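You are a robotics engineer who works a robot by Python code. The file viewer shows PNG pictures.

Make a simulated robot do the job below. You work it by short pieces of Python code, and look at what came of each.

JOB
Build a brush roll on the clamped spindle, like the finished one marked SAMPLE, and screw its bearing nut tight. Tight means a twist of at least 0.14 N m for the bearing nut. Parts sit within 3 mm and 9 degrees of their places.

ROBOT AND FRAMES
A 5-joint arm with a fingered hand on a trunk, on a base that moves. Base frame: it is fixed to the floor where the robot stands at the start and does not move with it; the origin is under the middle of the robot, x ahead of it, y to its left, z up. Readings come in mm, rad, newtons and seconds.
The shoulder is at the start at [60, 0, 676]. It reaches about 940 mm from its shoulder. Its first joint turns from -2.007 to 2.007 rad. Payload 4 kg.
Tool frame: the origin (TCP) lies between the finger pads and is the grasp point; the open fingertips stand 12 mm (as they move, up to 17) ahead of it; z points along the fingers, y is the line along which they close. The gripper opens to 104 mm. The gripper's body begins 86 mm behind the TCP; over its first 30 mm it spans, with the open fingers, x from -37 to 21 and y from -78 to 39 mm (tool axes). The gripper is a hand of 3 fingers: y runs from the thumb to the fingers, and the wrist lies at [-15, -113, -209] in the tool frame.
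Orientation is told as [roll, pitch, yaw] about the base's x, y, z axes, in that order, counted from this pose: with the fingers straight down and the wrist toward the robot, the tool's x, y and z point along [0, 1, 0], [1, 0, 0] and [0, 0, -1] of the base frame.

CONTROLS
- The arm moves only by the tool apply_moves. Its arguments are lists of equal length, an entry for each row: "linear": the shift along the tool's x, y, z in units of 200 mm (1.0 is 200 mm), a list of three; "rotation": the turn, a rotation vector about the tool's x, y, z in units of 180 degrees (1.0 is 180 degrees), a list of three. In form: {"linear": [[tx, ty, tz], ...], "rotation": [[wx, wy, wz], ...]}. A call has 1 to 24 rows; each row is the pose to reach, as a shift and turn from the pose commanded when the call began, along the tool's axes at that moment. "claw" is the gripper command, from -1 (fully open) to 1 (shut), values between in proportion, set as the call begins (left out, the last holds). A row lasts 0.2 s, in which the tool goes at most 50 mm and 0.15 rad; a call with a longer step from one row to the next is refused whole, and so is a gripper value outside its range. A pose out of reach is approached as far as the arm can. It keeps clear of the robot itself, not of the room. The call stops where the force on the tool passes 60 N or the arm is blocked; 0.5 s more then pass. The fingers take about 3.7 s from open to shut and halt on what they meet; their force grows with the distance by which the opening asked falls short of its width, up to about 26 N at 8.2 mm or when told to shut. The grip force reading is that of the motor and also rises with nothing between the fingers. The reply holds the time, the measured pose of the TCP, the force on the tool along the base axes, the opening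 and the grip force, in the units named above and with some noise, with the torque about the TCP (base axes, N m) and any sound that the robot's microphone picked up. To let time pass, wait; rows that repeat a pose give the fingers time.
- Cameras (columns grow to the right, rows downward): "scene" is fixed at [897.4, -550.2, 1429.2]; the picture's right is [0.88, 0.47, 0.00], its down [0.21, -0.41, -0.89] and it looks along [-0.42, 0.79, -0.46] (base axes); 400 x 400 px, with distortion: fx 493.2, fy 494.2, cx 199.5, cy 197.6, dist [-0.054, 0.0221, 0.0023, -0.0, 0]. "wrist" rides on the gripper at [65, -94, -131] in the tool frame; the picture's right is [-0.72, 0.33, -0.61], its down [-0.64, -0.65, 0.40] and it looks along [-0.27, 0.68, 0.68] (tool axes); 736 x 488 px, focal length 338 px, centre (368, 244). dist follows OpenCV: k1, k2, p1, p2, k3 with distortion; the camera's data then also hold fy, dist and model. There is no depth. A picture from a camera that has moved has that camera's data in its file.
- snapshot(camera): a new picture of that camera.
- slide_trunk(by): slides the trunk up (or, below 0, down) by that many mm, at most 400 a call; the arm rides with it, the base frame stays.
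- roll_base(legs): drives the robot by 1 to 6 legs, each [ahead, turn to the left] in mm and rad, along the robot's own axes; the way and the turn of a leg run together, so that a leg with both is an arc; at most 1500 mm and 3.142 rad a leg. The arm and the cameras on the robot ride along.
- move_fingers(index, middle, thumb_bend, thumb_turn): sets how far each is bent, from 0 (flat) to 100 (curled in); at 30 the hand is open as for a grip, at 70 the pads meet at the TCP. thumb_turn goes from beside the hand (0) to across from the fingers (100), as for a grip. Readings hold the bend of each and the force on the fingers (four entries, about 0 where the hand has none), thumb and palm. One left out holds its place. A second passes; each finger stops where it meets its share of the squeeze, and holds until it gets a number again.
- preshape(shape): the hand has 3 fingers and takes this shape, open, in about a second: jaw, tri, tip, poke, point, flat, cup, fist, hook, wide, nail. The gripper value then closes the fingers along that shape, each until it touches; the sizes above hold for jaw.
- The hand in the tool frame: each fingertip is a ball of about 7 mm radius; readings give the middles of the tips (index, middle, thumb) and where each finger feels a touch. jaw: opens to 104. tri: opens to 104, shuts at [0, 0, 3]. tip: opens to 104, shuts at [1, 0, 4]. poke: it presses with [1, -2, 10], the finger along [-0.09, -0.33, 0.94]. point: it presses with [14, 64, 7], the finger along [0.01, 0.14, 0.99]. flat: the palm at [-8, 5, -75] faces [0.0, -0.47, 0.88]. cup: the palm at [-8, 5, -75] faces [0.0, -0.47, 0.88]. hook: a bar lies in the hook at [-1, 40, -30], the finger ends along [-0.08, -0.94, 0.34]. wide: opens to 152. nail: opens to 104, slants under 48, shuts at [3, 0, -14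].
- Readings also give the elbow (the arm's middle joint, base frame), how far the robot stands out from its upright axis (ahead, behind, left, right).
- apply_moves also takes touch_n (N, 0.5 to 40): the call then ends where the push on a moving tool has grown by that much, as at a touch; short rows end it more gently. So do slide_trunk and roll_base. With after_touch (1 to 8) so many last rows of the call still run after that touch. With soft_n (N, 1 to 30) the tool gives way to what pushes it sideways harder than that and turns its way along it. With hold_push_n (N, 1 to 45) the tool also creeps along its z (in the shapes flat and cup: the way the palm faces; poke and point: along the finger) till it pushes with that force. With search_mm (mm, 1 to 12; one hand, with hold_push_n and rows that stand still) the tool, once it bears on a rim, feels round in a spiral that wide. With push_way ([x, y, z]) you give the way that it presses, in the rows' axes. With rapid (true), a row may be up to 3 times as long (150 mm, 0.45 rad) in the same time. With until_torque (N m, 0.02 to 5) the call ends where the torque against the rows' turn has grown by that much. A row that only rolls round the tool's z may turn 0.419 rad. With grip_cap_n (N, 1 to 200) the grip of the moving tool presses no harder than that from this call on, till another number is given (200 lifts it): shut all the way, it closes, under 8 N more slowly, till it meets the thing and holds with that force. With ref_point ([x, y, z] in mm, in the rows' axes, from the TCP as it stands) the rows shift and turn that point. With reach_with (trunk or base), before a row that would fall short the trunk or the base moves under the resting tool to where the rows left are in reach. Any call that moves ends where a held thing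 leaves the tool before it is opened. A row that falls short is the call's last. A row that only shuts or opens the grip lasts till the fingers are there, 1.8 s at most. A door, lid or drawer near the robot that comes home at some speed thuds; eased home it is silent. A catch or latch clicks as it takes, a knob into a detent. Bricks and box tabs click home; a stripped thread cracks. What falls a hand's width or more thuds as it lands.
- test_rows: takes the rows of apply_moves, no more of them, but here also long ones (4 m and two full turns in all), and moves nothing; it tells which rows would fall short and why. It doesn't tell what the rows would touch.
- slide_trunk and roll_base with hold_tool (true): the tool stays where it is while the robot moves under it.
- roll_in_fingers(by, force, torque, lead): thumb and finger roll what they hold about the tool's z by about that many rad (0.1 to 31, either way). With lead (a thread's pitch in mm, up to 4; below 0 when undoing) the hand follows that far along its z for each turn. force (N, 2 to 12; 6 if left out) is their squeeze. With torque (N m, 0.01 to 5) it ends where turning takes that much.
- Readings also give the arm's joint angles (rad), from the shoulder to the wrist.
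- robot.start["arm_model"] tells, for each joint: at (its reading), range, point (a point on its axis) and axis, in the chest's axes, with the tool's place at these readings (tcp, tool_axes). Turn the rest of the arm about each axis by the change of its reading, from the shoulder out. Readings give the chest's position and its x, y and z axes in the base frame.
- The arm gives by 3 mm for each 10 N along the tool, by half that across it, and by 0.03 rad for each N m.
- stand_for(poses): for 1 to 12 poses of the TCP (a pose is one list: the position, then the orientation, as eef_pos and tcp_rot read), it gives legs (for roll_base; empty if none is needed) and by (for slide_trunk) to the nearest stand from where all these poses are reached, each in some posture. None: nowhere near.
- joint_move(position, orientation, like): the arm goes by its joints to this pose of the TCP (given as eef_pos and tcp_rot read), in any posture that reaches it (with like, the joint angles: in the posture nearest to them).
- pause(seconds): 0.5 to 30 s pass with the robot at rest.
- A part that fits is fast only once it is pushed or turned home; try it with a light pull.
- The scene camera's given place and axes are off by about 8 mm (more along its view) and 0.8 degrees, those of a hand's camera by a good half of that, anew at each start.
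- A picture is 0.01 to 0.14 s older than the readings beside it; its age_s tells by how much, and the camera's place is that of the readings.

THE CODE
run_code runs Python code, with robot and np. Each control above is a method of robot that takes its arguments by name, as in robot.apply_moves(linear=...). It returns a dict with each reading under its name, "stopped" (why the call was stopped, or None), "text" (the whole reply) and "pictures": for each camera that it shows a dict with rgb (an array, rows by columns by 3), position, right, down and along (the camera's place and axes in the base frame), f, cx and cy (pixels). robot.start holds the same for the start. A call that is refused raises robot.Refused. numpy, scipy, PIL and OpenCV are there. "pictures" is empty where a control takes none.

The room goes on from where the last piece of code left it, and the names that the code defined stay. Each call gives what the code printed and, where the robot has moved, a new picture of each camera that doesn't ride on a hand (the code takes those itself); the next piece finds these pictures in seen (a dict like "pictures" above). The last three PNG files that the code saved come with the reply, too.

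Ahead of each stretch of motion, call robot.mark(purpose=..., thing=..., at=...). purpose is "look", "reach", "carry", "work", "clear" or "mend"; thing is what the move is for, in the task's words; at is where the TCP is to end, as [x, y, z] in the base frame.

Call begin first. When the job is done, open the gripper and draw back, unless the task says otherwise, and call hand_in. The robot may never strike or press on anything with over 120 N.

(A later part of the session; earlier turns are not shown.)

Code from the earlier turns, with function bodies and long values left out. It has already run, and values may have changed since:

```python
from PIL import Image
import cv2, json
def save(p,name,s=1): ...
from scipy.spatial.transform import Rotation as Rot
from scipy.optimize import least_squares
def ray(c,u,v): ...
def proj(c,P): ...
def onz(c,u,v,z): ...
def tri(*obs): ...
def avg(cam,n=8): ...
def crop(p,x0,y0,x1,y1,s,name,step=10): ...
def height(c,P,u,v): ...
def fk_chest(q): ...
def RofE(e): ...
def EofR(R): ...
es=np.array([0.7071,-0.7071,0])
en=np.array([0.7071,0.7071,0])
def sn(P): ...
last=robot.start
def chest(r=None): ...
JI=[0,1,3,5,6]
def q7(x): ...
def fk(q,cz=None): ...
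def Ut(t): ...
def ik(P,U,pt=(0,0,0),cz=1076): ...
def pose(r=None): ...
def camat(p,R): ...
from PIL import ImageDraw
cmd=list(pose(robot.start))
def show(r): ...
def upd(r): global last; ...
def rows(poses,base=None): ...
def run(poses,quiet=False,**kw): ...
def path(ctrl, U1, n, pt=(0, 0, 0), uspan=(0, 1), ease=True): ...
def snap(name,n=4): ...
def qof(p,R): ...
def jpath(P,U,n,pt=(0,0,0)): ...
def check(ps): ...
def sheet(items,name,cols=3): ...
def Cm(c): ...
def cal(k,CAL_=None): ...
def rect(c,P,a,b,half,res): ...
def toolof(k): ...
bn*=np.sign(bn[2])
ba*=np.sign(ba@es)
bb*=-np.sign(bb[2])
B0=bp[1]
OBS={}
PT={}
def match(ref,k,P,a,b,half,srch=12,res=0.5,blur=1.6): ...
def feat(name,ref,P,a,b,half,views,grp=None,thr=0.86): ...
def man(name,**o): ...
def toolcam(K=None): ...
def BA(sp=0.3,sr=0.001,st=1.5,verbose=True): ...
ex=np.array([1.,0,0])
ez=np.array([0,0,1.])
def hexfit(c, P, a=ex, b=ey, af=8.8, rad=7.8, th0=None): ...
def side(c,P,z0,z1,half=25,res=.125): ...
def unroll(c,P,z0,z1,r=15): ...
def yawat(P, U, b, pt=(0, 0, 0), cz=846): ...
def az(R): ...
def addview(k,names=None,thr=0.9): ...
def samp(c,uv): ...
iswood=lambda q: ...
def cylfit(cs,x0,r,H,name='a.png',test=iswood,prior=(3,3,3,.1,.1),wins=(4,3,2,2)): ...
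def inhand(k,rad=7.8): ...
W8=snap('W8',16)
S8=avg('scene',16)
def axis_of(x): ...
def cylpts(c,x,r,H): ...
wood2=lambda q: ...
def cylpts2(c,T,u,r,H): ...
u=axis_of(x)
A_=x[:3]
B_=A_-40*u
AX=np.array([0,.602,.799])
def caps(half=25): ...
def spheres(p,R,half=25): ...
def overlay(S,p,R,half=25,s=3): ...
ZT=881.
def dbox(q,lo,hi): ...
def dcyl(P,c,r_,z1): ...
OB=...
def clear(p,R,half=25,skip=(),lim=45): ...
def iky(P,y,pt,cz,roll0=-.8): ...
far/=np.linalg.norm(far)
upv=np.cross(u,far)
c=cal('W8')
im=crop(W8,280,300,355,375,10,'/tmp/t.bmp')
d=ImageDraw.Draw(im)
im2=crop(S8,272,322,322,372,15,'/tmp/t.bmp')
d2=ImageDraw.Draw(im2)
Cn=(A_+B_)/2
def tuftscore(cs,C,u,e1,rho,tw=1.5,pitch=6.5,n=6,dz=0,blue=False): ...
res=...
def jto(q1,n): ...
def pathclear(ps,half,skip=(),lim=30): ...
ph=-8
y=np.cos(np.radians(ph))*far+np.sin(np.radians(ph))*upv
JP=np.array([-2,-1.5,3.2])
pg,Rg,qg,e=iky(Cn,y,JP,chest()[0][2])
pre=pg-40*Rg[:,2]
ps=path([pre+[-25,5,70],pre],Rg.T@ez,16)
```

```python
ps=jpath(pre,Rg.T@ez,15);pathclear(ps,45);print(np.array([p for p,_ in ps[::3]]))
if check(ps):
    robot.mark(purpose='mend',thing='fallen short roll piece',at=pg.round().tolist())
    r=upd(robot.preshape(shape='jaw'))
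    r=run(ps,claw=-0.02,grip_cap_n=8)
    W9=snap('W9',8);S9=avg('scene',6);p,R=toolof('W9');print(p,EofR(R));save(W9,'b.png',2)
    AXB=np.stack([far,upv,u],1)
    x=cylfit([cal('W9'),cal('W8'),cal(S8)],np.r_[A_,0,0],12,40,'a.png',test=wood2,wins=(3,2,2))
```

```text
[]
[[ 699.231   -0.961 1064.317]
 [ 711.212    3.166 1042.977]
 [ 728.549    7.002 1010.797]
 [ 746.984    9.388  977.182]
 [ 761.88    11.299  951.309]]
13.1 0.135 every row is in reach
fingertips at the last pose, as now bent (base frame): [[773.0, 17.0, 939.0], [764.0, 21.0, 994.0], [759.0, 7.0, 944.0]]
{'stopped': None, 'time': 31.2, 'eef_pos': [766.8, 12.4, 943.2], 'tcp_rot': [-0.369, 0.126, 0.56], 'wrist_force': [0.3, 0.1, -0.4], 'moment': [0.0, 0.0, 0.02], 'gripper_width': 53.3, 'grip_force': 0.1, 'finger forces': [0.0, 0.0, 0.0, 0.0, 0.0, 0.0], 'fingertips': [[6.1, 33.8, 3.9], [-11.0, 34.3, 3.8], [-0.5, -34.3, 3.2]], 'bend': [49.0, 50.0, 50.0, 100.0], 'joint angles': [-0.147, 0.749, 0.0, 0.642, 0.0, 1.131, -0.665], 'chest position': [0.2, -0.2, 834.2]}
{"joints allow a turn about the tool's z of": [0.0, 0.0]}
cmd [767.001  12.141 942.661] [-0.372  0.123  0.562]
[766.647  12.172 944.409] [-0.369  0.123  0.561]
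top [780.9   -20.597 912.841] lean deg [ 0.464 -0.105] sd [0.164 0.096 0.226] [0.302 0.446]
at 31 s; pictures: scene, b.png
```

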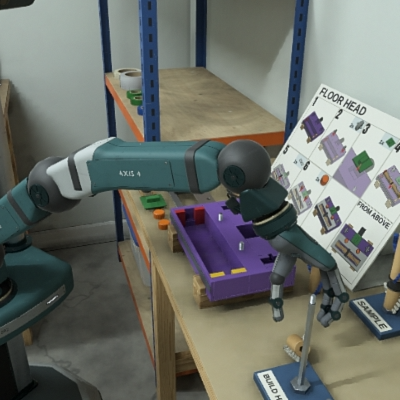

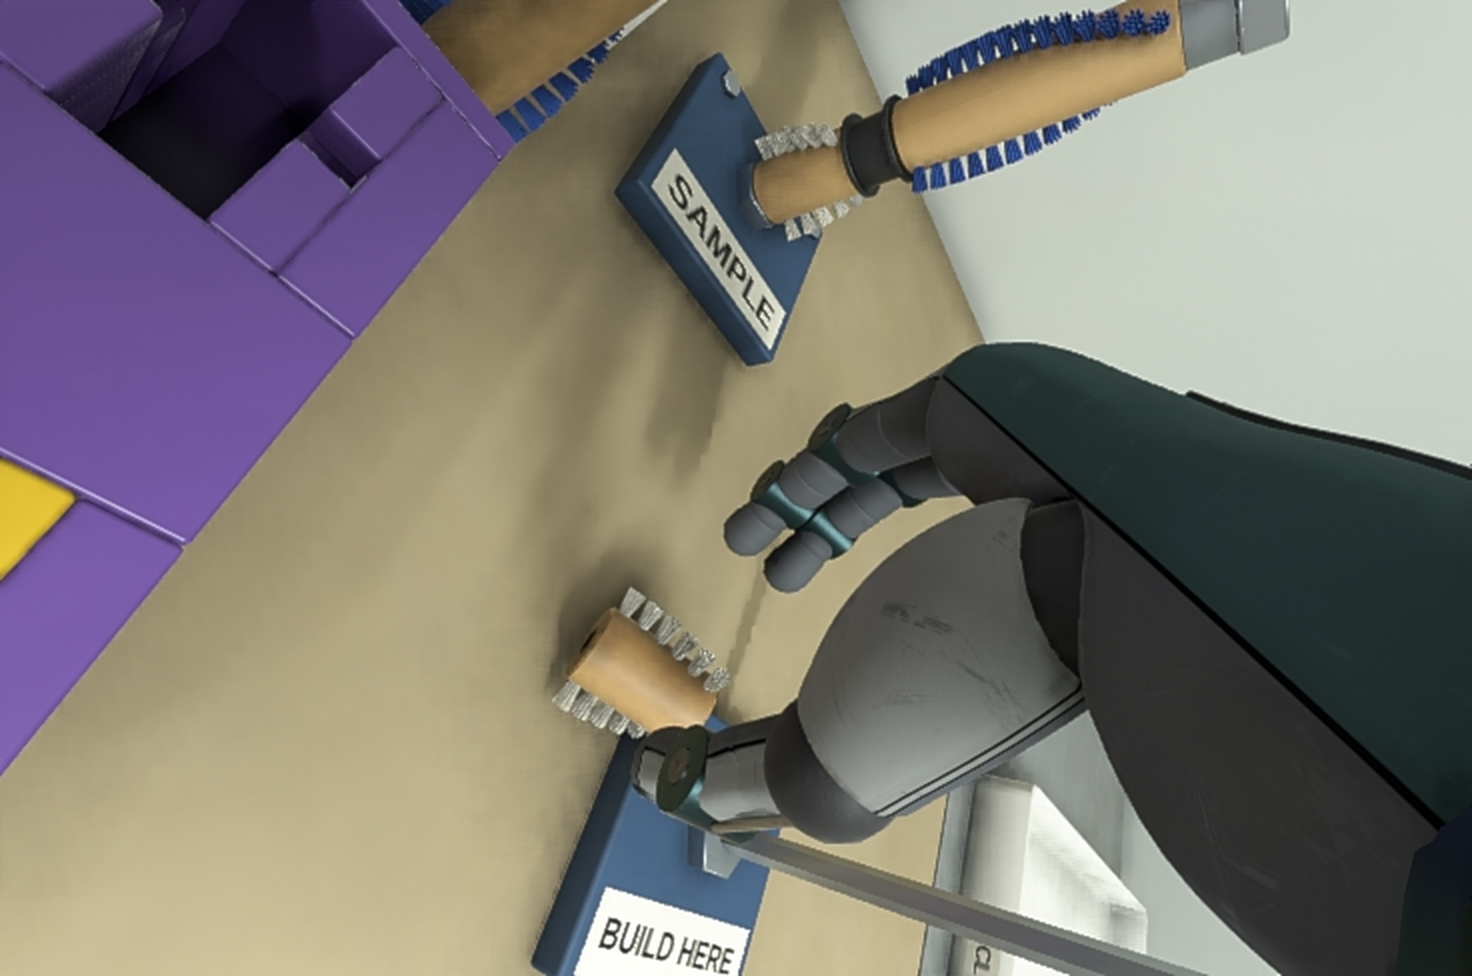

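```python
addview('W9');BA(verbose=False)
x=cylfit([cal('W9'),cal('W8'),cal(S8)],np.r_[A_,0,0],12,40,'/tmp/t.bmp',test=wood2,wins=(3,2,2))
Cn=x[:3]-20*axis_of(x);print(Cn)
pg,Rg,qg,e=iky(Cn,y,JP,chest()[0][2]);print(pg,clear(pg,Rg,27))
cmd[0]=toolof('W9')[0]
ps=path([pg],Rg.T@ez,5);r=run(ps,quiet=True);print(r['stopped'],r['wrist_force'],r['finger forces'])
if not r['stopped'] and max(r['finger forces'])<1:
    r=run([tuple(cmd)],claw=1,grip_cap_n=8)
W10=snap('W10',6);S10=avg('scene',6)
sheet([(W10,290,250,440,400,5,10),(S10,260,305,340,385,9,10),(W9,265,280,375,390,7,10)],'a.png')
```

```text
W9 [('l0', 0.97), ('l1', 0.97), ('l2', 0.97)]
cost 12.9 258 139 w [-2.099 -5.029 -2.176 -0.004 -0.002 -0.002] [0.553 0.507 1.267 0.001 0.002 0.002] s [-7.428  4.588 -4.976  0.004  0.003 -0.009] f 0.32
tip [ 795.222  -72.175 1052.792] [1.071 0.571 0.985]
shoulder [ 795.224  -72.173 1041.022] [1.071 0.571 0.997]
spb [795.223 -72.174 902.938] [1.071 0.574 1.38 ]
short [698.414   0.78  921.878] [0.938 0.409 1.148]
long [748.642 163.545 962.737] [1.13  0.447 1.065]
nut [601.464 321.518 902.892] [1.428 1.036 1.679]
pul [448.982 621.759 898.902] [1.777 1.964 1.631]
samtop [ 877.19   153.386 1064.627] [3.919 1.125 1.494]
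l0 [839.804 140.444 896.109] [1.258 0.478 1.204]
f0 [538.871 263.005 950.909] [1.126 0.627 1.122]
top [779.755 -20.527 913.647] lean deg [-0.393  0.213] sd [0.183 0.1   0.248] [0.342 0.492]
[769.803  -5.94  904.257]
[769.759  -2.436 906.31 ] ['table:itip 8', 'plate:mtip 20']
None [-0.4, 0.2, -0.8] [0.0, 0.1, 0.0, 0.0, 0.1, 0.0]
{'stopped': None, 'time': 34.3, 'eef_pos': [770.7, -1.7, 907.2], 'tcp_rot': [-0.37, 0.125, 0.541], 'wrist_force': [-0.7, -0.5, 0.0], 'moment': [0.0, -0.01, 0.02], 'gripper_width': 29.1, 'grip_force': 7.7, 'finger forces': [4.8, 3.0, 0.0, 0.0, 7.5, 0.0], 'fingertips': [[5.8, 20.1, 4.5], [-10.7, 21.2, 4.1], [0.1, -24.3, 2.9]], 'bend': [60.0, 60.0, 58.0, 100.0], 'joint angles': [-0.127, 0.719, 0.0, 0.801, 0.0, 1.004, -0.665], 'chest position': [0.3, -0.1, 834.2]}
{'mean force': [0.17, -0.09, 0.14], 'touch': [[5.8, 15.1, 4.4], [-11.3, 14.8, 5.0], [-0.2, -19.1, 5.0]], "joints allow a turn about the tool's z of": [0.0, 0.0]}
cmd [769.759  -2.436 906.31 ] [-0.372  0.123  0.541]
at 34 s; pictures: scene
```

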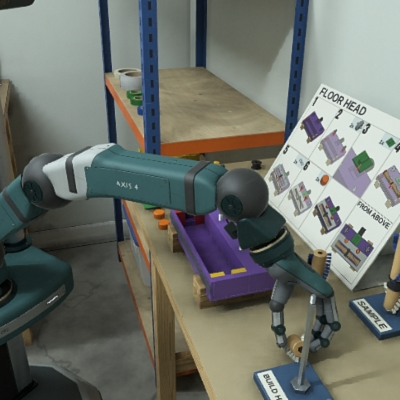

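```python
x=cylfit([cal('W10'),cal(S10)],x,12,40,'b.png',test=wood2,wins=(4,3,2,2))
p,R=toolof('W10');u=axis_of(x);Cn=x[:3]-20*u;print(R.T@(Cn-p),R.T@u)
def tuftview(items,C,u,e1,rhos,name,tw=1.5,pitch=6.5,n=6):
    e1=e1-(e1@u)*u;e1/=np.linalg.norm(e1);e2=np.cross(u,e1);ims=[]
    for c,h in items:
        m=proj(c,C);x0,y0=int(m[0])-h,int(m[1])-h;s=max(1,400//h);im=crop(c,x0,y0,x0+2*h,y0+2*h,s,'/tmp/t.bmp');d=ImageDraw.Draw(im)
        for rho,col in zip(rhos,('blue','red','lime')):
            for k in range(n):
                for sgn in(1,-1):
                    z=(k-(n-1)/2)*pitch;a=np.radians(rho+tw*z);X,Y=(proj(c,C+z*u+sgn*19.7*(np.cos(a)*e1+np.sin(a)*e2))-[x0,y0]+.5)*s;d.ellipse([X-3,Y-3,X+3,Y+3],fill=col)
        ims.append(im)
    im=Image.new('RGB',(800*len(ims),800))
    for i,q in enumerate(ims): im.paste(q,(800*i,0))
    im.save(name)
tuftview([(cal('W10'),66),(cal(S10),25)],Cn,u,R[:,1],(48,58,68),'a.png')
UA=R.T@u;BOT=R.T@(Cn-20*u-p);ST=515*es+480*en+[0,0,881.8]
p2,R2,q2,e=ik(ST,UA,BOT,chest()[0][2]);print(p2,q2,e,az(R2),clear(p2,R2,17))
_,_,pts=fk(q2);print([sn(q) for q in pts[3:6]])
```

```text
top [778.952 -21.77  912.595] lean deg [-1.13  -1.473] sd [0.494 0.169 0.479] [0.653 1.024]
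[-2.641 -3.874  3.813] [-0.996 -0.015 -0.092]
[702.467 -19.283 899.464] [-0.141  0.266  0.     2.063  0.    -0.675 -1.527] 3.0182036987750935e-07 54.88995917416753 ['table:idx 2', 'fh:palm -25', 'run:palm -18']
[array([ 132.413,  129.242, 1151.937]), array([ 206.173,  208.236, 1101.122]), array([325.801, 336.323, 935.518])]
at 34 s; pictures: b.png, a.png
```

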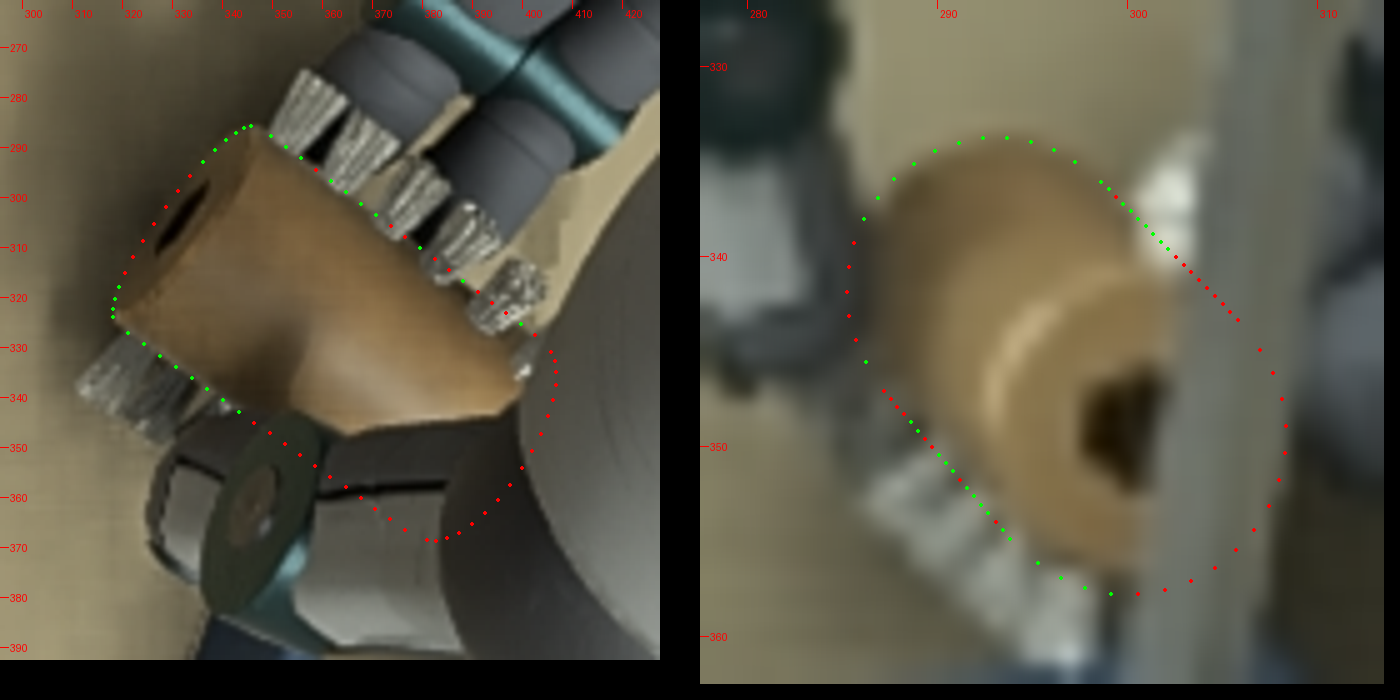

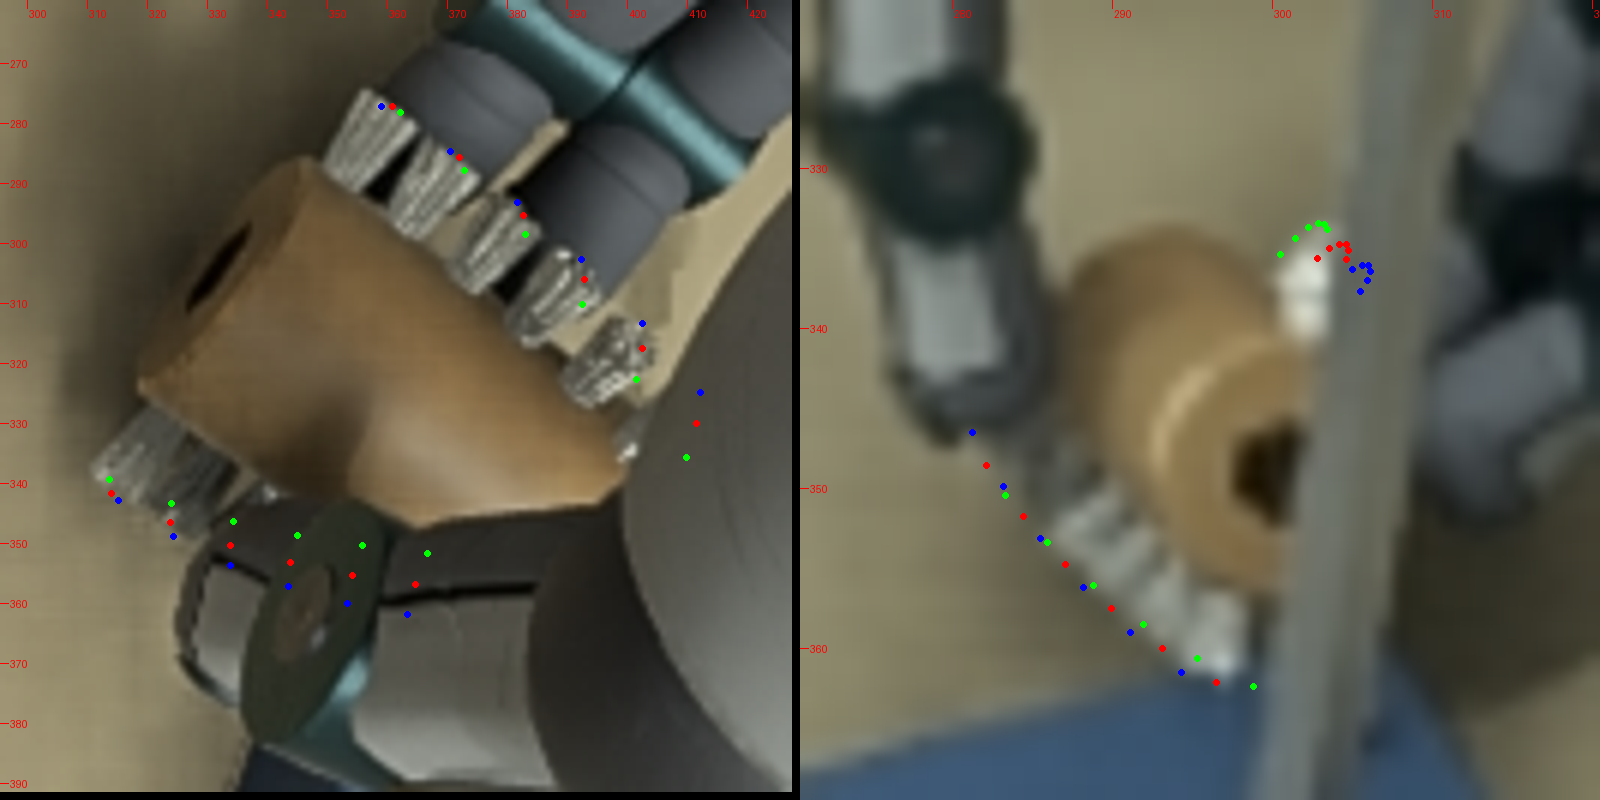

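```python
for s_,n_ in((530,465),(535,458),(540,470),(542,460),(542,452),(545,480)):
    for t in(-85,-75,-68):
        U_=Ut(t);U_[1]=UA[1];lean=np.radians(t+85)
        p2,R2,q2,e=ik(s_*es+n_*en+[0,0,881.8+16*np.sin(lean)],U_,BOT,chest()[0][2]);print(s_,n_,t,round(az(R2),1),clear(p2,R2,22,lim=35))
```

```text
530 465 -85 53.0 ['table:idx 2', 'fh:palm -10', 'run:palm -3']
530 465 -75 51.9 ['table:itip 7', 'fh:palm -6', 'run:palm 2', 'plate:ttip 34']
530 465 -68 50.6 ['table:itip 9', 'fh:palm -3', 'run:palm 14', 'plate:mtip 31']
535 458 -85 52.3 ['table:idx 2', 'fh:palm -3', 'run:palm 3', 'plate:itip 32']
535 458 -75 51.2 ['table:itip 7', 'fh:palm -0', 'run:palm 7', 'plate:mtip 29']
535 458 -68 49.8 ['table:itip 9', 'fh:palm 4', 'run:palm 18', 'plate:mtip 26']
540 470 -85 52.7 ['table:idx 2', 'fh:palm -3', 'run:cuff -3', 'plate:ttip 25']
540 470 -75 51.6 ['table:itip 7', 'fh:palm 1', 'run:cuff 5', 'plate:ttip 23']
540 470 -68 50.3 ['table:itip 9', 'fh:palm 4', 'run:cuff 18', 'plate:mtip 22']
542 460 -85 52.0 ['table:idx 2', 'fh:palm 1', 'run:cuff 5', 'plate:itip 25']
542 460 -75 50.9 ['table:itip 7', 'fh:palm 5', 'run:cuff 11', 'plate:itip 23']
542 460 -68 49.5 ['table:itip 9', 'fh:palm 9', 'run:cuff 22', 'plate:mtip 20']
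542 452 -85 51.4 ['table:idx 2', 'fh:palm 4', 'run:palm 11', 'plate:itip 25']
542 452 -75 50.3 ['table:itip 7', 'fh:palm 8', 'run:palm 15', 'plate:itip 22']
542 452 -68 49.0 ['table:itip 9', 'fh:palm 12', 'run:palm 24', 'plate:mtip 20']
545 480 -85 53.0 ['table:idx 2', 'fh:palm -2', 'run:cuff -12', 'plate:ttip 16']
545 480 -75 51.9 ['table:itip 7', 'fh:cuff -3', 'run:cuff 0', 'plate:ttip 14']
545 480 -68 50.6 ['table:itip 9', 'fh:cuff -1', 'run:cuff 16', 'plate:ttip 13']
at 34 s; pictures: none, as the robot has not moved
```

```python
def tuftfit(views,x0,free=(0,),n=6,H=40,name='a.png'):
    # views: (cam,C,u,e1); x: rho,tw,pitch,r0,r1,L
    ss=4;D=[]
    for c,C,u,e1 in views:
        e1=e1-(e1@u)*u;e1/=np.linalg.norm(e1);m=proj(c,C);h=int(32*c['f']/((C-c['position'])@c['along']));x0_,y0_=int(m[0])-h,int(m[1])-h
        q=np.asarray(c['rgb'],float)[y0_:y0_+2*h,x0_:x0_+2*h];rt=q[...,2]/q[...,0];lo=.77 if 'dist' in c else .70
        D.append((c,C,u,e1,x0_,y0_,h,np.clip((rt-lo)/.13,0,1),cv2.erode(((rt<1.0)&(q.mean(-1)>45)).astype('uint8'),np.ones((2,2)))>0,q))
    A=np.linspace(0,2*np.pi,16,endpoint=False)[:,None]
    def rend(d,x):
        c,C,u,e1,x0_,y0_,h=d[:7];e2=np.cross(u,e1);M=np.zeros((2*h*ss,2*h*ss),'uint8');v=c['position']-C
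        def fill(P,val): cv2.fillConvexPoly(M,cv2.convexHull(np.round((((proj(c,P)-[x0_,y0_]+.5)*ss)-.5)*16).astype('int32')),val,cv2.LINE_AA,4)
        T=[]
        for k in range(n):
            for sg in(1,-1):
                z=(k-(n-1)/2)*x[2];a=np.radians(x[0]+x[1]*z);e=sg*(np.cos(a)*e1+np.sin(a)*e2);ring=np.cos(A)*u+np.sin(A)*np.cross(u,e)
                T.append((e@v>12,np.vstack([C+z*u+12*e+x[3]*ring,C+z*u+x[5]*e+x[4]*ring])))
        for f_,P in T:
            if not f_: fill(P,255)
        ring=12*(np.cos(A)*e1+np.sin(A)*e2);fill(np.vstack([C+H/2*u+ring,C-H/2*u+ring]),0)
        for f_,P in T:
            if f_: fill(P,255)
        return cv2.GaussianBlur(M/255.,(0,0),2.5).reshape(2*h,ss,2*h,ss).mean((1,3))
    x=np.array(x0,float);free=list(free);step=np.array([1,.04,.1,.15,.15,.2])
    F=lambda x:np.concatenate([(rend(d,x)-d[7])[d[8]] for d in D])
    for it in range(12):
        J=np.stack([(F(x+step*np.eye(6)[i])-F(x-step*np.eye(6)[i]))/(2*step[i]) for i in free],1);x[free]-=np.linalg.lstsq(J,F(x),rcond=None)[0]
    ims=[]
    for d in D:
        I=cv2.resize(np.clip(d[9],0,255).astype('uint8'),(480,480),interpolation=cv2.INTER_CUBIC);M=(cv2.resize(rend(d,x),(480,480),interpolation=cv2.INTER_CUBIC)>.5).astype('uint8')
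        cv2.drawContours(I,cv2.findContours(M,cv2.RETR_LIST,cv2.CHAIN_APPROX_NONE)[0],-1,(255,0,0),1);ims.append(I)
    Image.fromarray(np.hstack(ims)).save(name);return x
Cs=PT['short']-20*ez
TM=tuftfit([(cal(k),Cs,ez,ex) for k in('W4','W2','S')],[-22,1.5,6.5,1.7,2.9,19.7],range(6),name='a.png');print(TM)
print([round(tuftfit([(cal(k),Cs,ez,ex)],TM,name='/tmp/t.bmp')[0],1) for k in('W4','W2','S')])
C9=np.array([769.803,-5.94,904.257]);u9=axis_of(np.r_[0,0,0,np.radians([-.393,.213])])
V=[(cal('W9'),C9,u9,R[:,1]),(cal('W8'),C9,u9,R[:,1]),(cal('W10'),Cn,u,R[:,1]),(cal(S10),Cn,u,R[:,1])]
print([round(tuftfit([v],np.r_[60,TM[1:]],name='/tmp/t.bmp')[0],1) for v in V],tuftfit(V,np.r_[60,TM[1:]],name='b.png'))
```

```text
code39:7: RuntimeWarning: invalid value encountered in divide
  q=np.asarray(c['rgb'],float)[y0_:y0_+2*h,x0_:x0_+2*h];rt=q[...,2]/q[...,0];lo=.77 if 'dist' in c else .70
[-21.752   1.441   6.522   1.392   3.258  19.1  ]
[np.float64(-21.3), np.float64(-22.4), np.float64(-22.8)]
[np.float64(50.8), np.float64(50.8), np.float64(56.3), np.float64(50.5)] [52.764  1.441  6.522  1.392  3.258 19.1  ]
at 34 s; pictures: a.png, b.png
```

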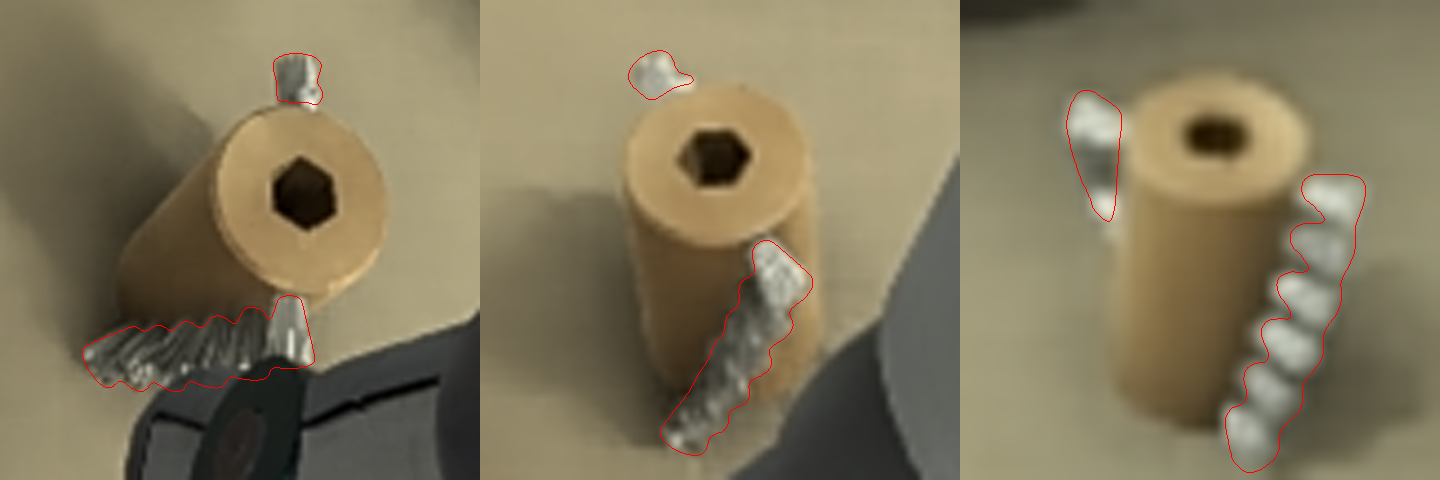

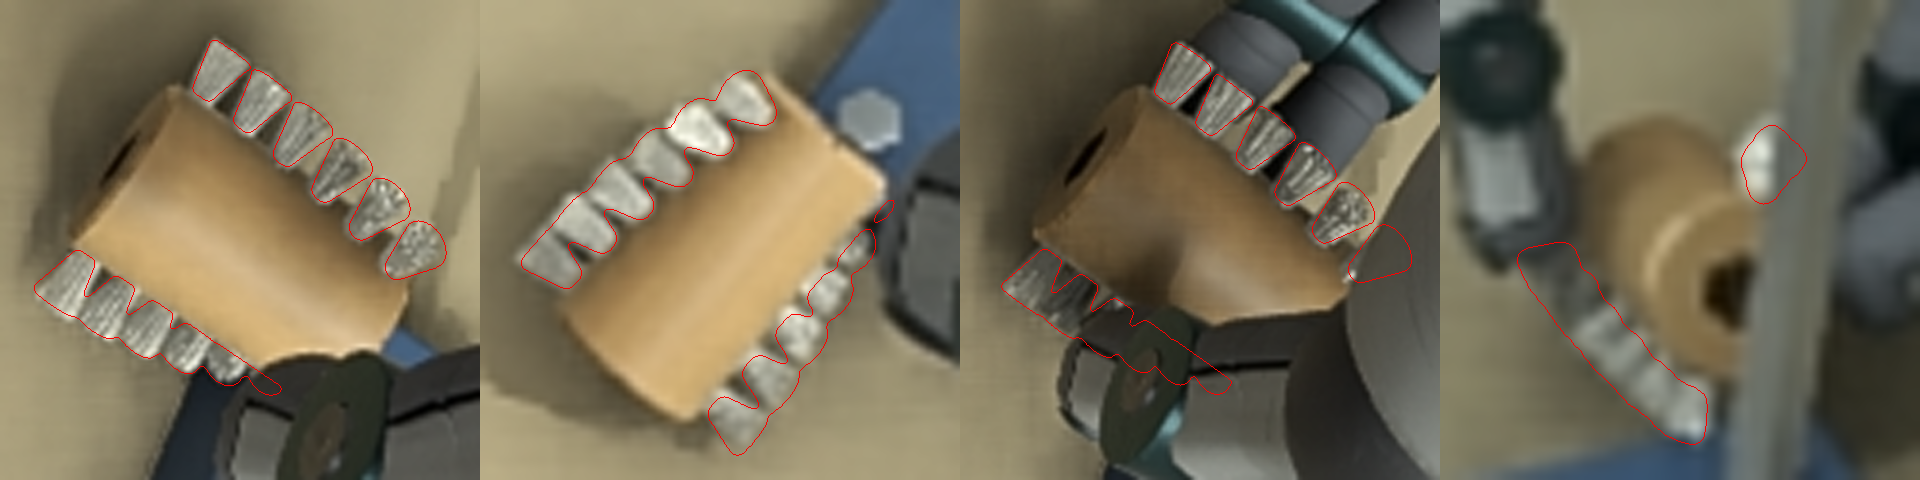

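```python
PART=dict(C=R.T@(Cn-p),U=R.T@u,rho=56.3)
def at_stand(b,fn):
    global last
    keep=last;last=dict(keep);last['chest position']=[b[0],b[1],b[3] if len(b)>3 else keep['chest position'][2]];last['chest axes']=Rot.from_euler('z',b[2]).as_matrix().T.tolist()
    try: return fn()
    finally: last=keep
def ik(P,U,pt=(0,0,0),cz=None):
    P=np.array(P,float);pt=np.array(pt,float);U=np.array(U,float)/np.linalg.norm(U)
    def f(x):
        p,R,_=fk(q7(x),cz);return np.r_[p+R@pt-P,300*(R@U-[0,0,1])]
    c,A=chest();L=A.T@(P-c)
    s=least_squares(f,[-np.arctan2(L[1],L[0]-60),0.5,1.3,0.4,0]);p,R,pts=fk(q7(s.x),cz)
    return p,R,q7(s.x),np.linalg.norm(s.fun)
def qof(p,R):
    def f(x):
        p2,R2,_=fk(q7(x));return np.r_[p2-p,300*Rot.from_matrix(R2@R.T).as_rotvec()]
    return q7(least_squares(f,np.array(last['joint angles'])[JI]).x)
HD=np.radians(-44.4)
for d in(360,390,420):
    for z in(PT['tip'][2]+8,PT['spb'][2]):
        p2,R2,q2,e=at_stand((d*np.cos(HD),d*np.sin(HD),HD),lambda:ik(np.r_[PT['tip'][:2],z],UA,BOT));print(d,round(az(R2)+56.3,1),q2[JI],round(e,1),clear(p2,R2,22))
def ikv(P,roll):
    def Q(x): return q7([x[0],x[1],x[2],x[3],roll])
    def f(x):
        p,R,_=fk(Q(x));return np.r_[p-P,300*(x[1]+x[2]+x[3]-np.pi)]
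    s=least_squares(f,np.array(last['joint angles'])[JI[:4]]);return Q(s.x),np.linalg.norm(s.fun)
q1,e=ikv(np.array([640,-45,985.]),-1.0);print(q1,e)
p_,R_=cmd
q0=qof(*cmd);qm=qof(*ik(p_+[-8,0,55],R_.T@ez)[:2]);ps=[]
for i in range(1,15):
    s=i/14;s=0.25*s+0.75*(3*s*s-2*s**3);ps.append(fk((1-s)**2*q0+2*s*(1-s)*qm+s*s*q1)[:2])
pathclear(ps,17);print(np.array([p for p,_ in ps]));check(ps)
```

```text
360 137.6 [-1.27  -0.241  2.081 -0.186 -1.527] 0.0 ['spindle:ttip 26']
360 137.6 [-1.27  -0.037  2.371 -0.681 -1.527] 0.0 ['table:idx 23', 'plate:idx 9', 'spindle:ttip 13']
390 140.7 [-1.324 -0.273  2.108 -0.182 -1.527] 0.0 ['spindle:ttip 26']
390 140.7 [-1.324 -0.066  2.402 -0.683 -1.527] 0.0 ['table:idx 23', 'plate:idx 9', 'spindle:ttip 13']
420 143.9 [-1.38  -0.299  2.13  -0.177 -1.527] 0.0 ['spindle:ttip 26']
420 143.9 [-1.38  -0.091  2.428 -0.684 -1.527] 0.0 ['table:idx 23', 'plate:idx 9', 'spindle:ttip 13']
[-0.079  0.891  0.     0.215  0.     1.997 -1.   ] 22.448667412060455
[(12.0, 'table:itip', 1), (14.0, 'plate:mtip', 1), (29.0, 'fh:idx', 14)]
[[769.54   -2.46  909.495]
 [768.711  -2.702 914.582]
 [766.686  -3.384 920.857]
 [762.825  -4.741 927.612]
 [756.541  -6.957 934.253]
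 [747.385 -10.116 940.384]
 [735.143 -14.18  945.86 ]
 [719.93  -18.975 950.766]
 [702.277 -24.212 955.338]
 [683.17  -29.521 959.82 ]
 [664.023 -34.5   964.304]
 [646.555 -38.772 968.618]
 [632.617 -42.007 972.304]
 [623.992 -43.937 974.716]]
20.3 0.084 every row is in reach
fingertips at the last pose, as now bent (base frame): [[628.0, -29.0, 960.0], [642.0, -38.0, 960.0], [612.0, -61.0, 987.0]]
at 34 s; pictures: scene
```

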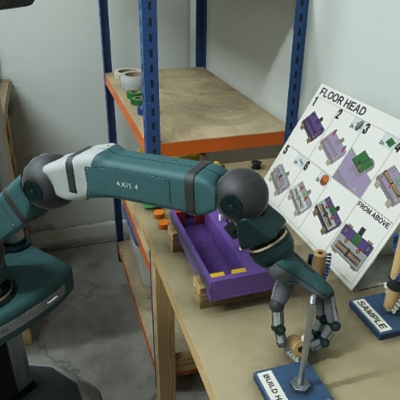

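```python
robot.mark(purpose='carry',thing='short roll piece with white bristles',at=[795,-68,921])
r=upd(robot.slide_trunk(by=140));show(r)
W11=snap('W11',6);S11=avg('scene',6);cmd[:]=toolof('W11')
def partfit(k,S,H=40,name='a.png',prior=(2,2,2,.05,.05)):
    global AXB
    p,R=toolof(k);u=R@PART['U'];C=p+R@PART['C'];a=R[:,1]-(R[:,1]@u)*u;a/=np.linalg.norm(a);AXB=np.stack([a,np.cross(u,a),u],1)
    x=cylfit([cal(k)]+([cal(S)] if S is not None else []),np.r_[C+H/2*u,0,0],12,H,name,test=wood2,wins=(4,3,2,2),prior=prior)
    u=axis_of(x);C=x[:3]-H/2*u;print('in tool C',R.T@(C-p),'U',R.T@u,'| world',C,u);return C,u
C,u=partfit('W11',S11)
print(tuftfit([(cal('W11'),C,u,cmd[1][:,1])],np.r_[56,TM[1:]],name='b.png')[0])
```

```text
{'stopped': None, 'time': 36.5, 'eef_pos': [770.6, -1.9, 1045.1], 'tcp_rot': [-0.37, 0.125, 0.541], 'wrist_force': [0.9, -0.3, -0.6], 'moment': [0.01, -0.03, -0.01], 'gripper_width': 28.7, 'grip_force': 8.5, 'finger forces': [4.9, 2.7, 0.0, 0.0, 7.2, 0.1], 'fingertips': [[5.8, 20.1, 4.5], [-10.7, 21.2, 4.1], [0.1, -24.3, 2.9]], 'bend': [60.0, 59.0, 58.0, 100.0], 'joint angles': [-0.127, 0.719, 0.0, 0.805, 0.0, 0.998, -0.667], 'chest position': [-0.0, 0.5, 973.1]}
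{'touch': [[5.6, 14.6, 5.0], [-10.7, 15.8, 5.7], [-0.2, -19.0, 4.7]]}
top [ 779.115  -22.532 1052.325] lean deg [-0.404 -0.139] sd [0.176 0.113 0.156] [0.376 0.439]
in tool C [-2.341 -4.264  3.19 ] U [-0.996 -0.022 -0.09 ] | world [ 769.338   -7.502 1043.464] [ 0.489 -0.751  0.443]
53.94796546967151
at 36 s; pictures: scene, a.png, b.png
```

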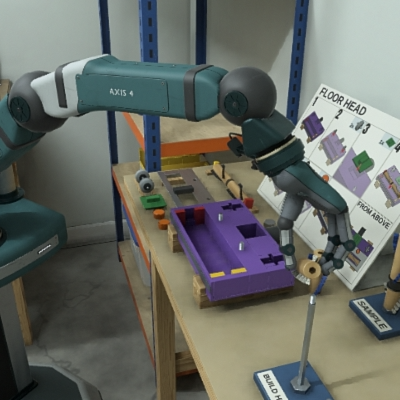

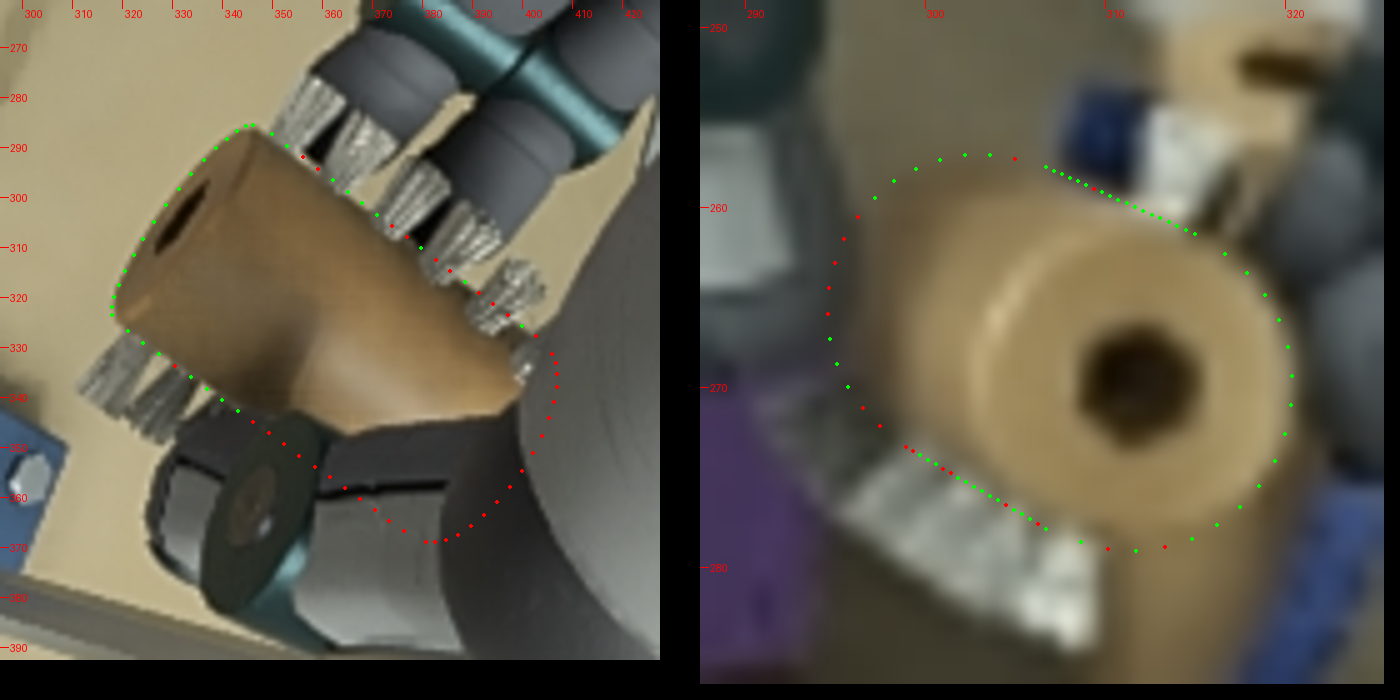

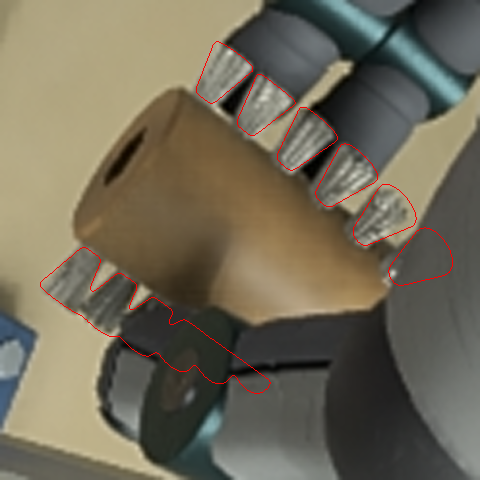

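```python
p,R=toolof('W11');PART.update(C=R.T@(C-p),U=R.T@u)
print(hexfit(cal(S11),C+20*u,AXB[:,0],AXB[:,1]),tuftfit([(cal(S11),C,u,R[:,1])],np.r_[56,TM[1:]],name='/tmp/t.bmp')[0])
q1,e=ikv(np.array([635,0,1040.]),-0.95);print(q1,e)
ps=jto(q1,10);pathclear(ps,17)
if check(ps) and e<.5:
    r=run(ps);W12=snap('W12',4);p,R=toolof('W12');print(p,R@AX,cmd[1]@AX,sum(r['joint angles'][1:6]))
```

```text
(array([ 778.878,  -22.557, 1052.546]), np.float64(26.3), np.float64(8.33), 4.5) 58.809727511087566
[-0.152  0.761  0.     0.683  0.     1.698 -0.95 ] 1.836409210085539e-11
[]
19.0 0.094 every row is in reach
fingertips at the last pose, as now bent (base frame): [[636.0, 15.0, 1027.0], [650.0, 6.0, 1026.0], [622.0, -17.0, 1054.0]]
{'stopped': None, 'time': 38.9, 'eef_pos': [634.3, 1.9, 1041.6], 'tcp_rot': [-0.001, 0.645, 0.995], 'wrist_force': [-0.1, 0.1, -0.1], 'moment': [0.05, 0.0, 0.0], 'gripper_width': 28.7, 'grip_force': 8.3, 'finger forces': [4.8, 2.7, 0.0, 0.1, 7.2, 0.0], 'fingertips': [[5.8, 20.1, 4.5], [-10.7, 21.2, 4.1], [0.1, -24.3, 2.9]], 'bend': [60.0, 59.0, 58.0, 100.0], 'joint angles': [-0.154, 0.75, 0.0, 0.698, 0.0, 1.693, -0.948], 'chest position': [0.1, 0.5, 973.2]}
{'touch': [[5.7, 15.3, 5.8], [-11.0, 15.8, 4.8], [0.6, -18.6, 5.3]], "joints allow a turn about the tool's z of": [0.0, 0.0]}
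cmd [ 635.    0. 1040.] [-0.     0.646  0.995]
[ 633.263    2.08  1041.136] [ 0.001  0.001 -1.   ] [-0. -0. -1.] 3.141
at 39 s; pictures: scene
```

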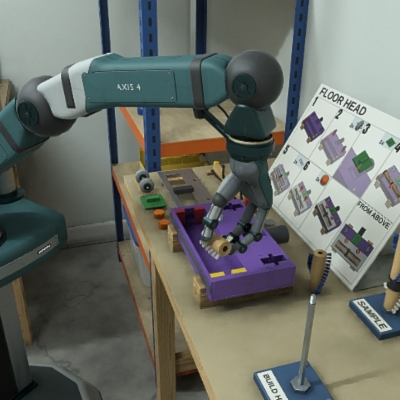

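```python
def heading(): A=chest()[1];return np.arctan2(A[1,0],A[0,0])
r=upd(robot.roll_base(legs=[[0,float(HD-heading())],[345,0]],hold_tool=True));print(r['text'])
W13=snap('W13',6);S13=avg('scene',6);cmd[:]=toolof('W13');print(cmd[0],EofR(cmd[1]));save(W13,'b.png',2)
C,u=partfit('W13',S13)
```

```text
time: 51.8
eef_pos: [631.4, 4.1, 1041.8]
tcp_rot: [0.0, 0.646, 0.992]
wrist_force: [0.1, -0.2, -0.4]
moment: [0.0, -0.01, 0.01]
gripper_width: 28.4
grip_force: 7.7
shape: jaw
bend: [60.0, 60.0, 58.0, 100.0]
finger forces: [4.2, 3.4, 0.0, 0.0, 7.1, 0.0]
fingertips: [[5.8, 20.1, 4.5], [-10.7, 21.2, 4.1], [0.1, -24.3, 2.9]]
touch: [[6.3, 15.9, 4.9], [-11.1, 15.1, 5.3], [0.3, -18.9, 4.5]]
joint angles: [-1.461, 0.279, 0.0, 1.433, 0.0, 1.431, -0.309]
elbow: [389.1, -199.6, 1291.4]
trunk travel left (down, up): [-487.0, 503.0]
robot x, y, heading: [241.0, -238.6, -0.784]
stands out: [286.0, 286.0, 534.0, 326.0]
chest position: [243.6, -239.7, 974.3]
chest axes: [[0.7125, -0.7017, -0.0001], [0.7017, 0.7125, -0.0003], [0.0003, 0.0001, 1.0]]
[ 632.53     3.986 1040.568] [0.001 0.643 0.989]
top [ 648.25   -12.873 1042.634] lean deg [-0.393 -1.143] sd [0.191 0.252 0.273] [0.75 0.83]
in tool C [-2.455 -5.029  2.994] U [-0.997 -0.029 -0.07 ] | world [ 631.382   -2.225 1041.184] [ 0.843 -0.532  0.072]
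at 52 s; pictures: scene, b.png, a.png
```

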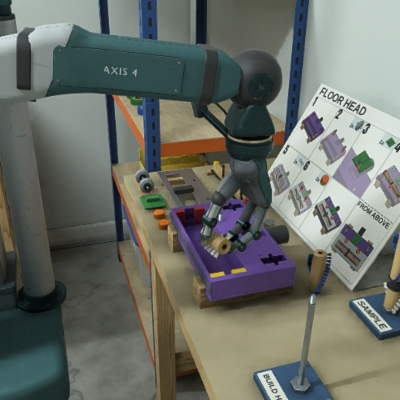

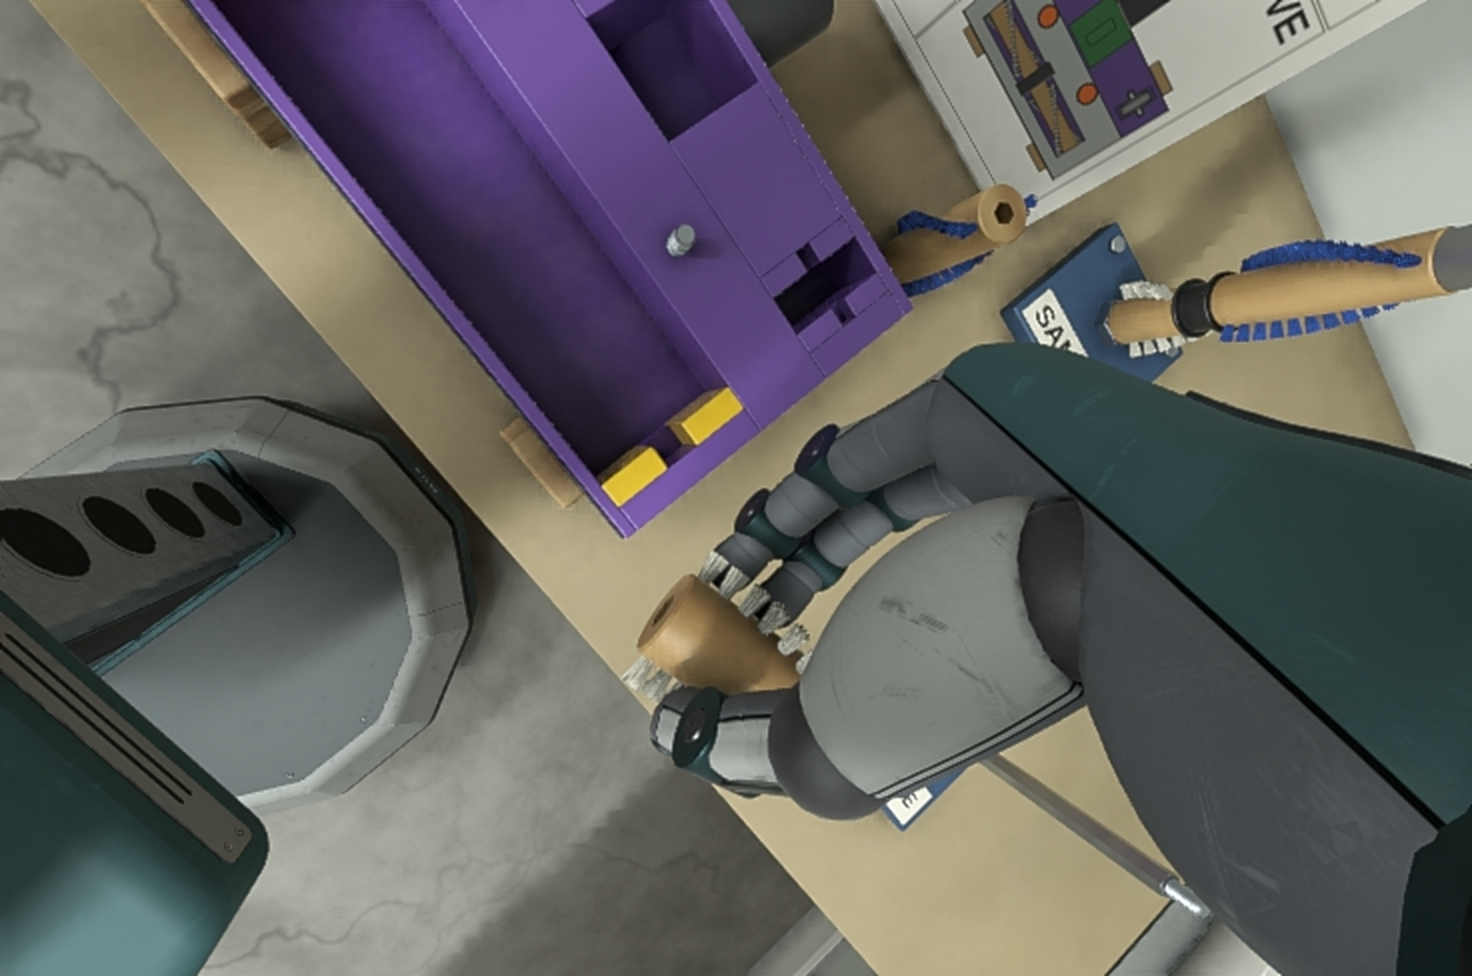

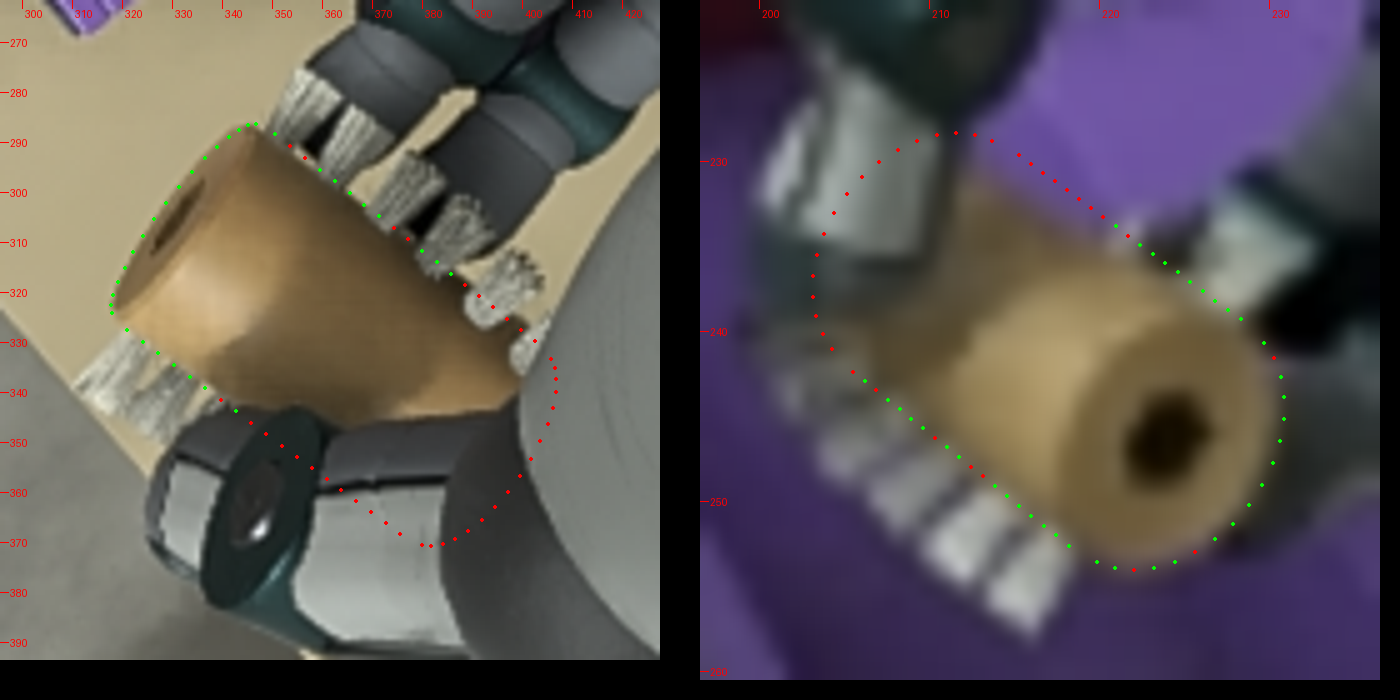

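```python
addview('W13');h=hexfit(cal('W13'),PT['long']);print(h);OBS['long']['W13']=proj(cal('W13'),h[0]);BA()
PART.update(C=np.array([-2.4,-4.6,3.1]),U=np.array([-.996,-.024,-.085]));PART['U']/=np.linalg.norm(PART['U']);BOT=PART['C']-20*PART['U']
SP=PT['tip'].copy()
ps=path([(715,-38,1075),SP+[0,0,7]],PART['U'],18,BOT,uspan=(0,.97));pathclear(ps,17)
print(np.array([np.r_[p+R@BOT,(R@PART['U'])[2]] for p,R in ps[-8:]]),qof(*ps[-1]),az(ps[-1][1])+56)
ok=check(ps)
seat=ik(PT['spb'],PART['U'],BOT);print(seat[2],robot.test_rows(**rows([ps[-1],seat[:2]]))['text'],clear(*seat[:2],22))
```

```text
W13 [('b8', 0.98), ('b9', 0.99), ('b10', 0.98), ('f2', 0.98)]
(array([751.185, 163.498, 962.737]), np.float64(8.9), np.float64(8.32), 5.9)
cost 17.0 274 145 w [-2.575 -5.491 -0.56  -0.006 -0.001 -0.002] [0.358 0.391 0.917 0.001 0.001 0.001] s [-6.897  5.552 -6.346  0.004  0.004 -0.008] f 0.18
W0 6 0.09 [] [ 0.002  0.001 -0.019 -0.     0.     0.   ]
W1 24 0.12 [] [ 0.092 -0.262  0.085 -0.001 -0.    -0.001]
W13 5 0.19 [] [-0.182  0.066 -0.105 -0.     0.001  0.001]
W2 14 0.2 [] [-0.133  0.134 -0.155 -0.     0.001 -0.   ]
W3 10 0.13 [] [-0.109  0.171 -0.159  0.001  0.001  0.001]
W4 7 0.09 [] [ 0.224  0.07   0.107  0.    -0.     0.   ]
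W8 6 0.21 [] [ 0.072 -0.029  0.284  0.    -0.001 -0.001]
W9 3 0.05 [] [ 0.04  -0.158 -0.018 -0.    -0.    -0.   ]
S 24 0.15 [] None
tip [ 796.665  -72.425 1051.655] [0.749 0.549 0.75 ]
shoulder [ 796.667  -72.424 1039.873] [0.75  0.549 0.761]
spb [796.665 -72.425 901.444] [0.75  0.552 1.157]
short [699.773   0.624 920.587] [0.612 0.367 0.914]
long [750.243 163.585 961.478] [0.783 0.428 0.822]
nut [603.023 321.966 901.535] [1.181 0.994 1.508]
pul [450.57  622.976 897.41 ] [1.56  1.829 1.417]
samtop [ 879.333  153.366 1063.318] [3.777 1.123 1.317]
l0 [841.511 140.456 894.593] [0.931 0.461 0.905]
f0 [540.316 263.344 949.742] [0.822 0.564 0.884]
[(21.0, 'spindle:ttip', 17)]
[[ 732.042  -44.595 1063.555    0.905]
 [ 745.294  -50.392 1063.775    0.949]
 [ 757.7    -55.779 1063.436    0.976]
 [ 768.955  -60.631 1062.652    0.99 ]
 [ 778.76   -64.83  1061.583    0.997]
 [ 786.83   -68.265 1060.424    1.   ]
 [ 792.888  -70.831 1059.382    1.   ]
 [ 796.665  -72.425 1058.655    1.   ]] [-1.241 -0.04   0.     2.321  0.    -0.628 -1.539] 135.5041977359443
36.2 3.046 would fall short: row 8, 9, 10, 11, 12, 13, 14, 15, 16, 17, 18 (row 8: joint 4 at its end (1 is at the shoulder); short by 18.0 mm and 0.175 rad; another posture of the arm reaches the last pose; with reach_with the robot looks for a place from which the rows are in reach)
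fingertips at the last pose, as now bent (base frame): [[800.0, -48.0, 1071.0], [801.0, -47.0, 1088.0], [791.0, -91.0, 1079.0]]
[-1.241  0.381  0.     2.413  0.    -1.141 -1.539] would fall short: row 1, 2 (row 1: the arm can't take that pose from this posture; short by 176.0 mm and 1.728 rad; another posture of the arm reaches the last pose; with reach_with the robot looks for a place from which the rows are in reach)
fingertips at the last pose, as now bent (base frame): [[799.0, -49.0, 914.0], [801.0, -48.0, 931.0], [791.0, -92.0, 921.0]] ['table:idx 21', 'plate:idx 7', 'spindle:ttip 12']
at 52 s; pictures: scene
```

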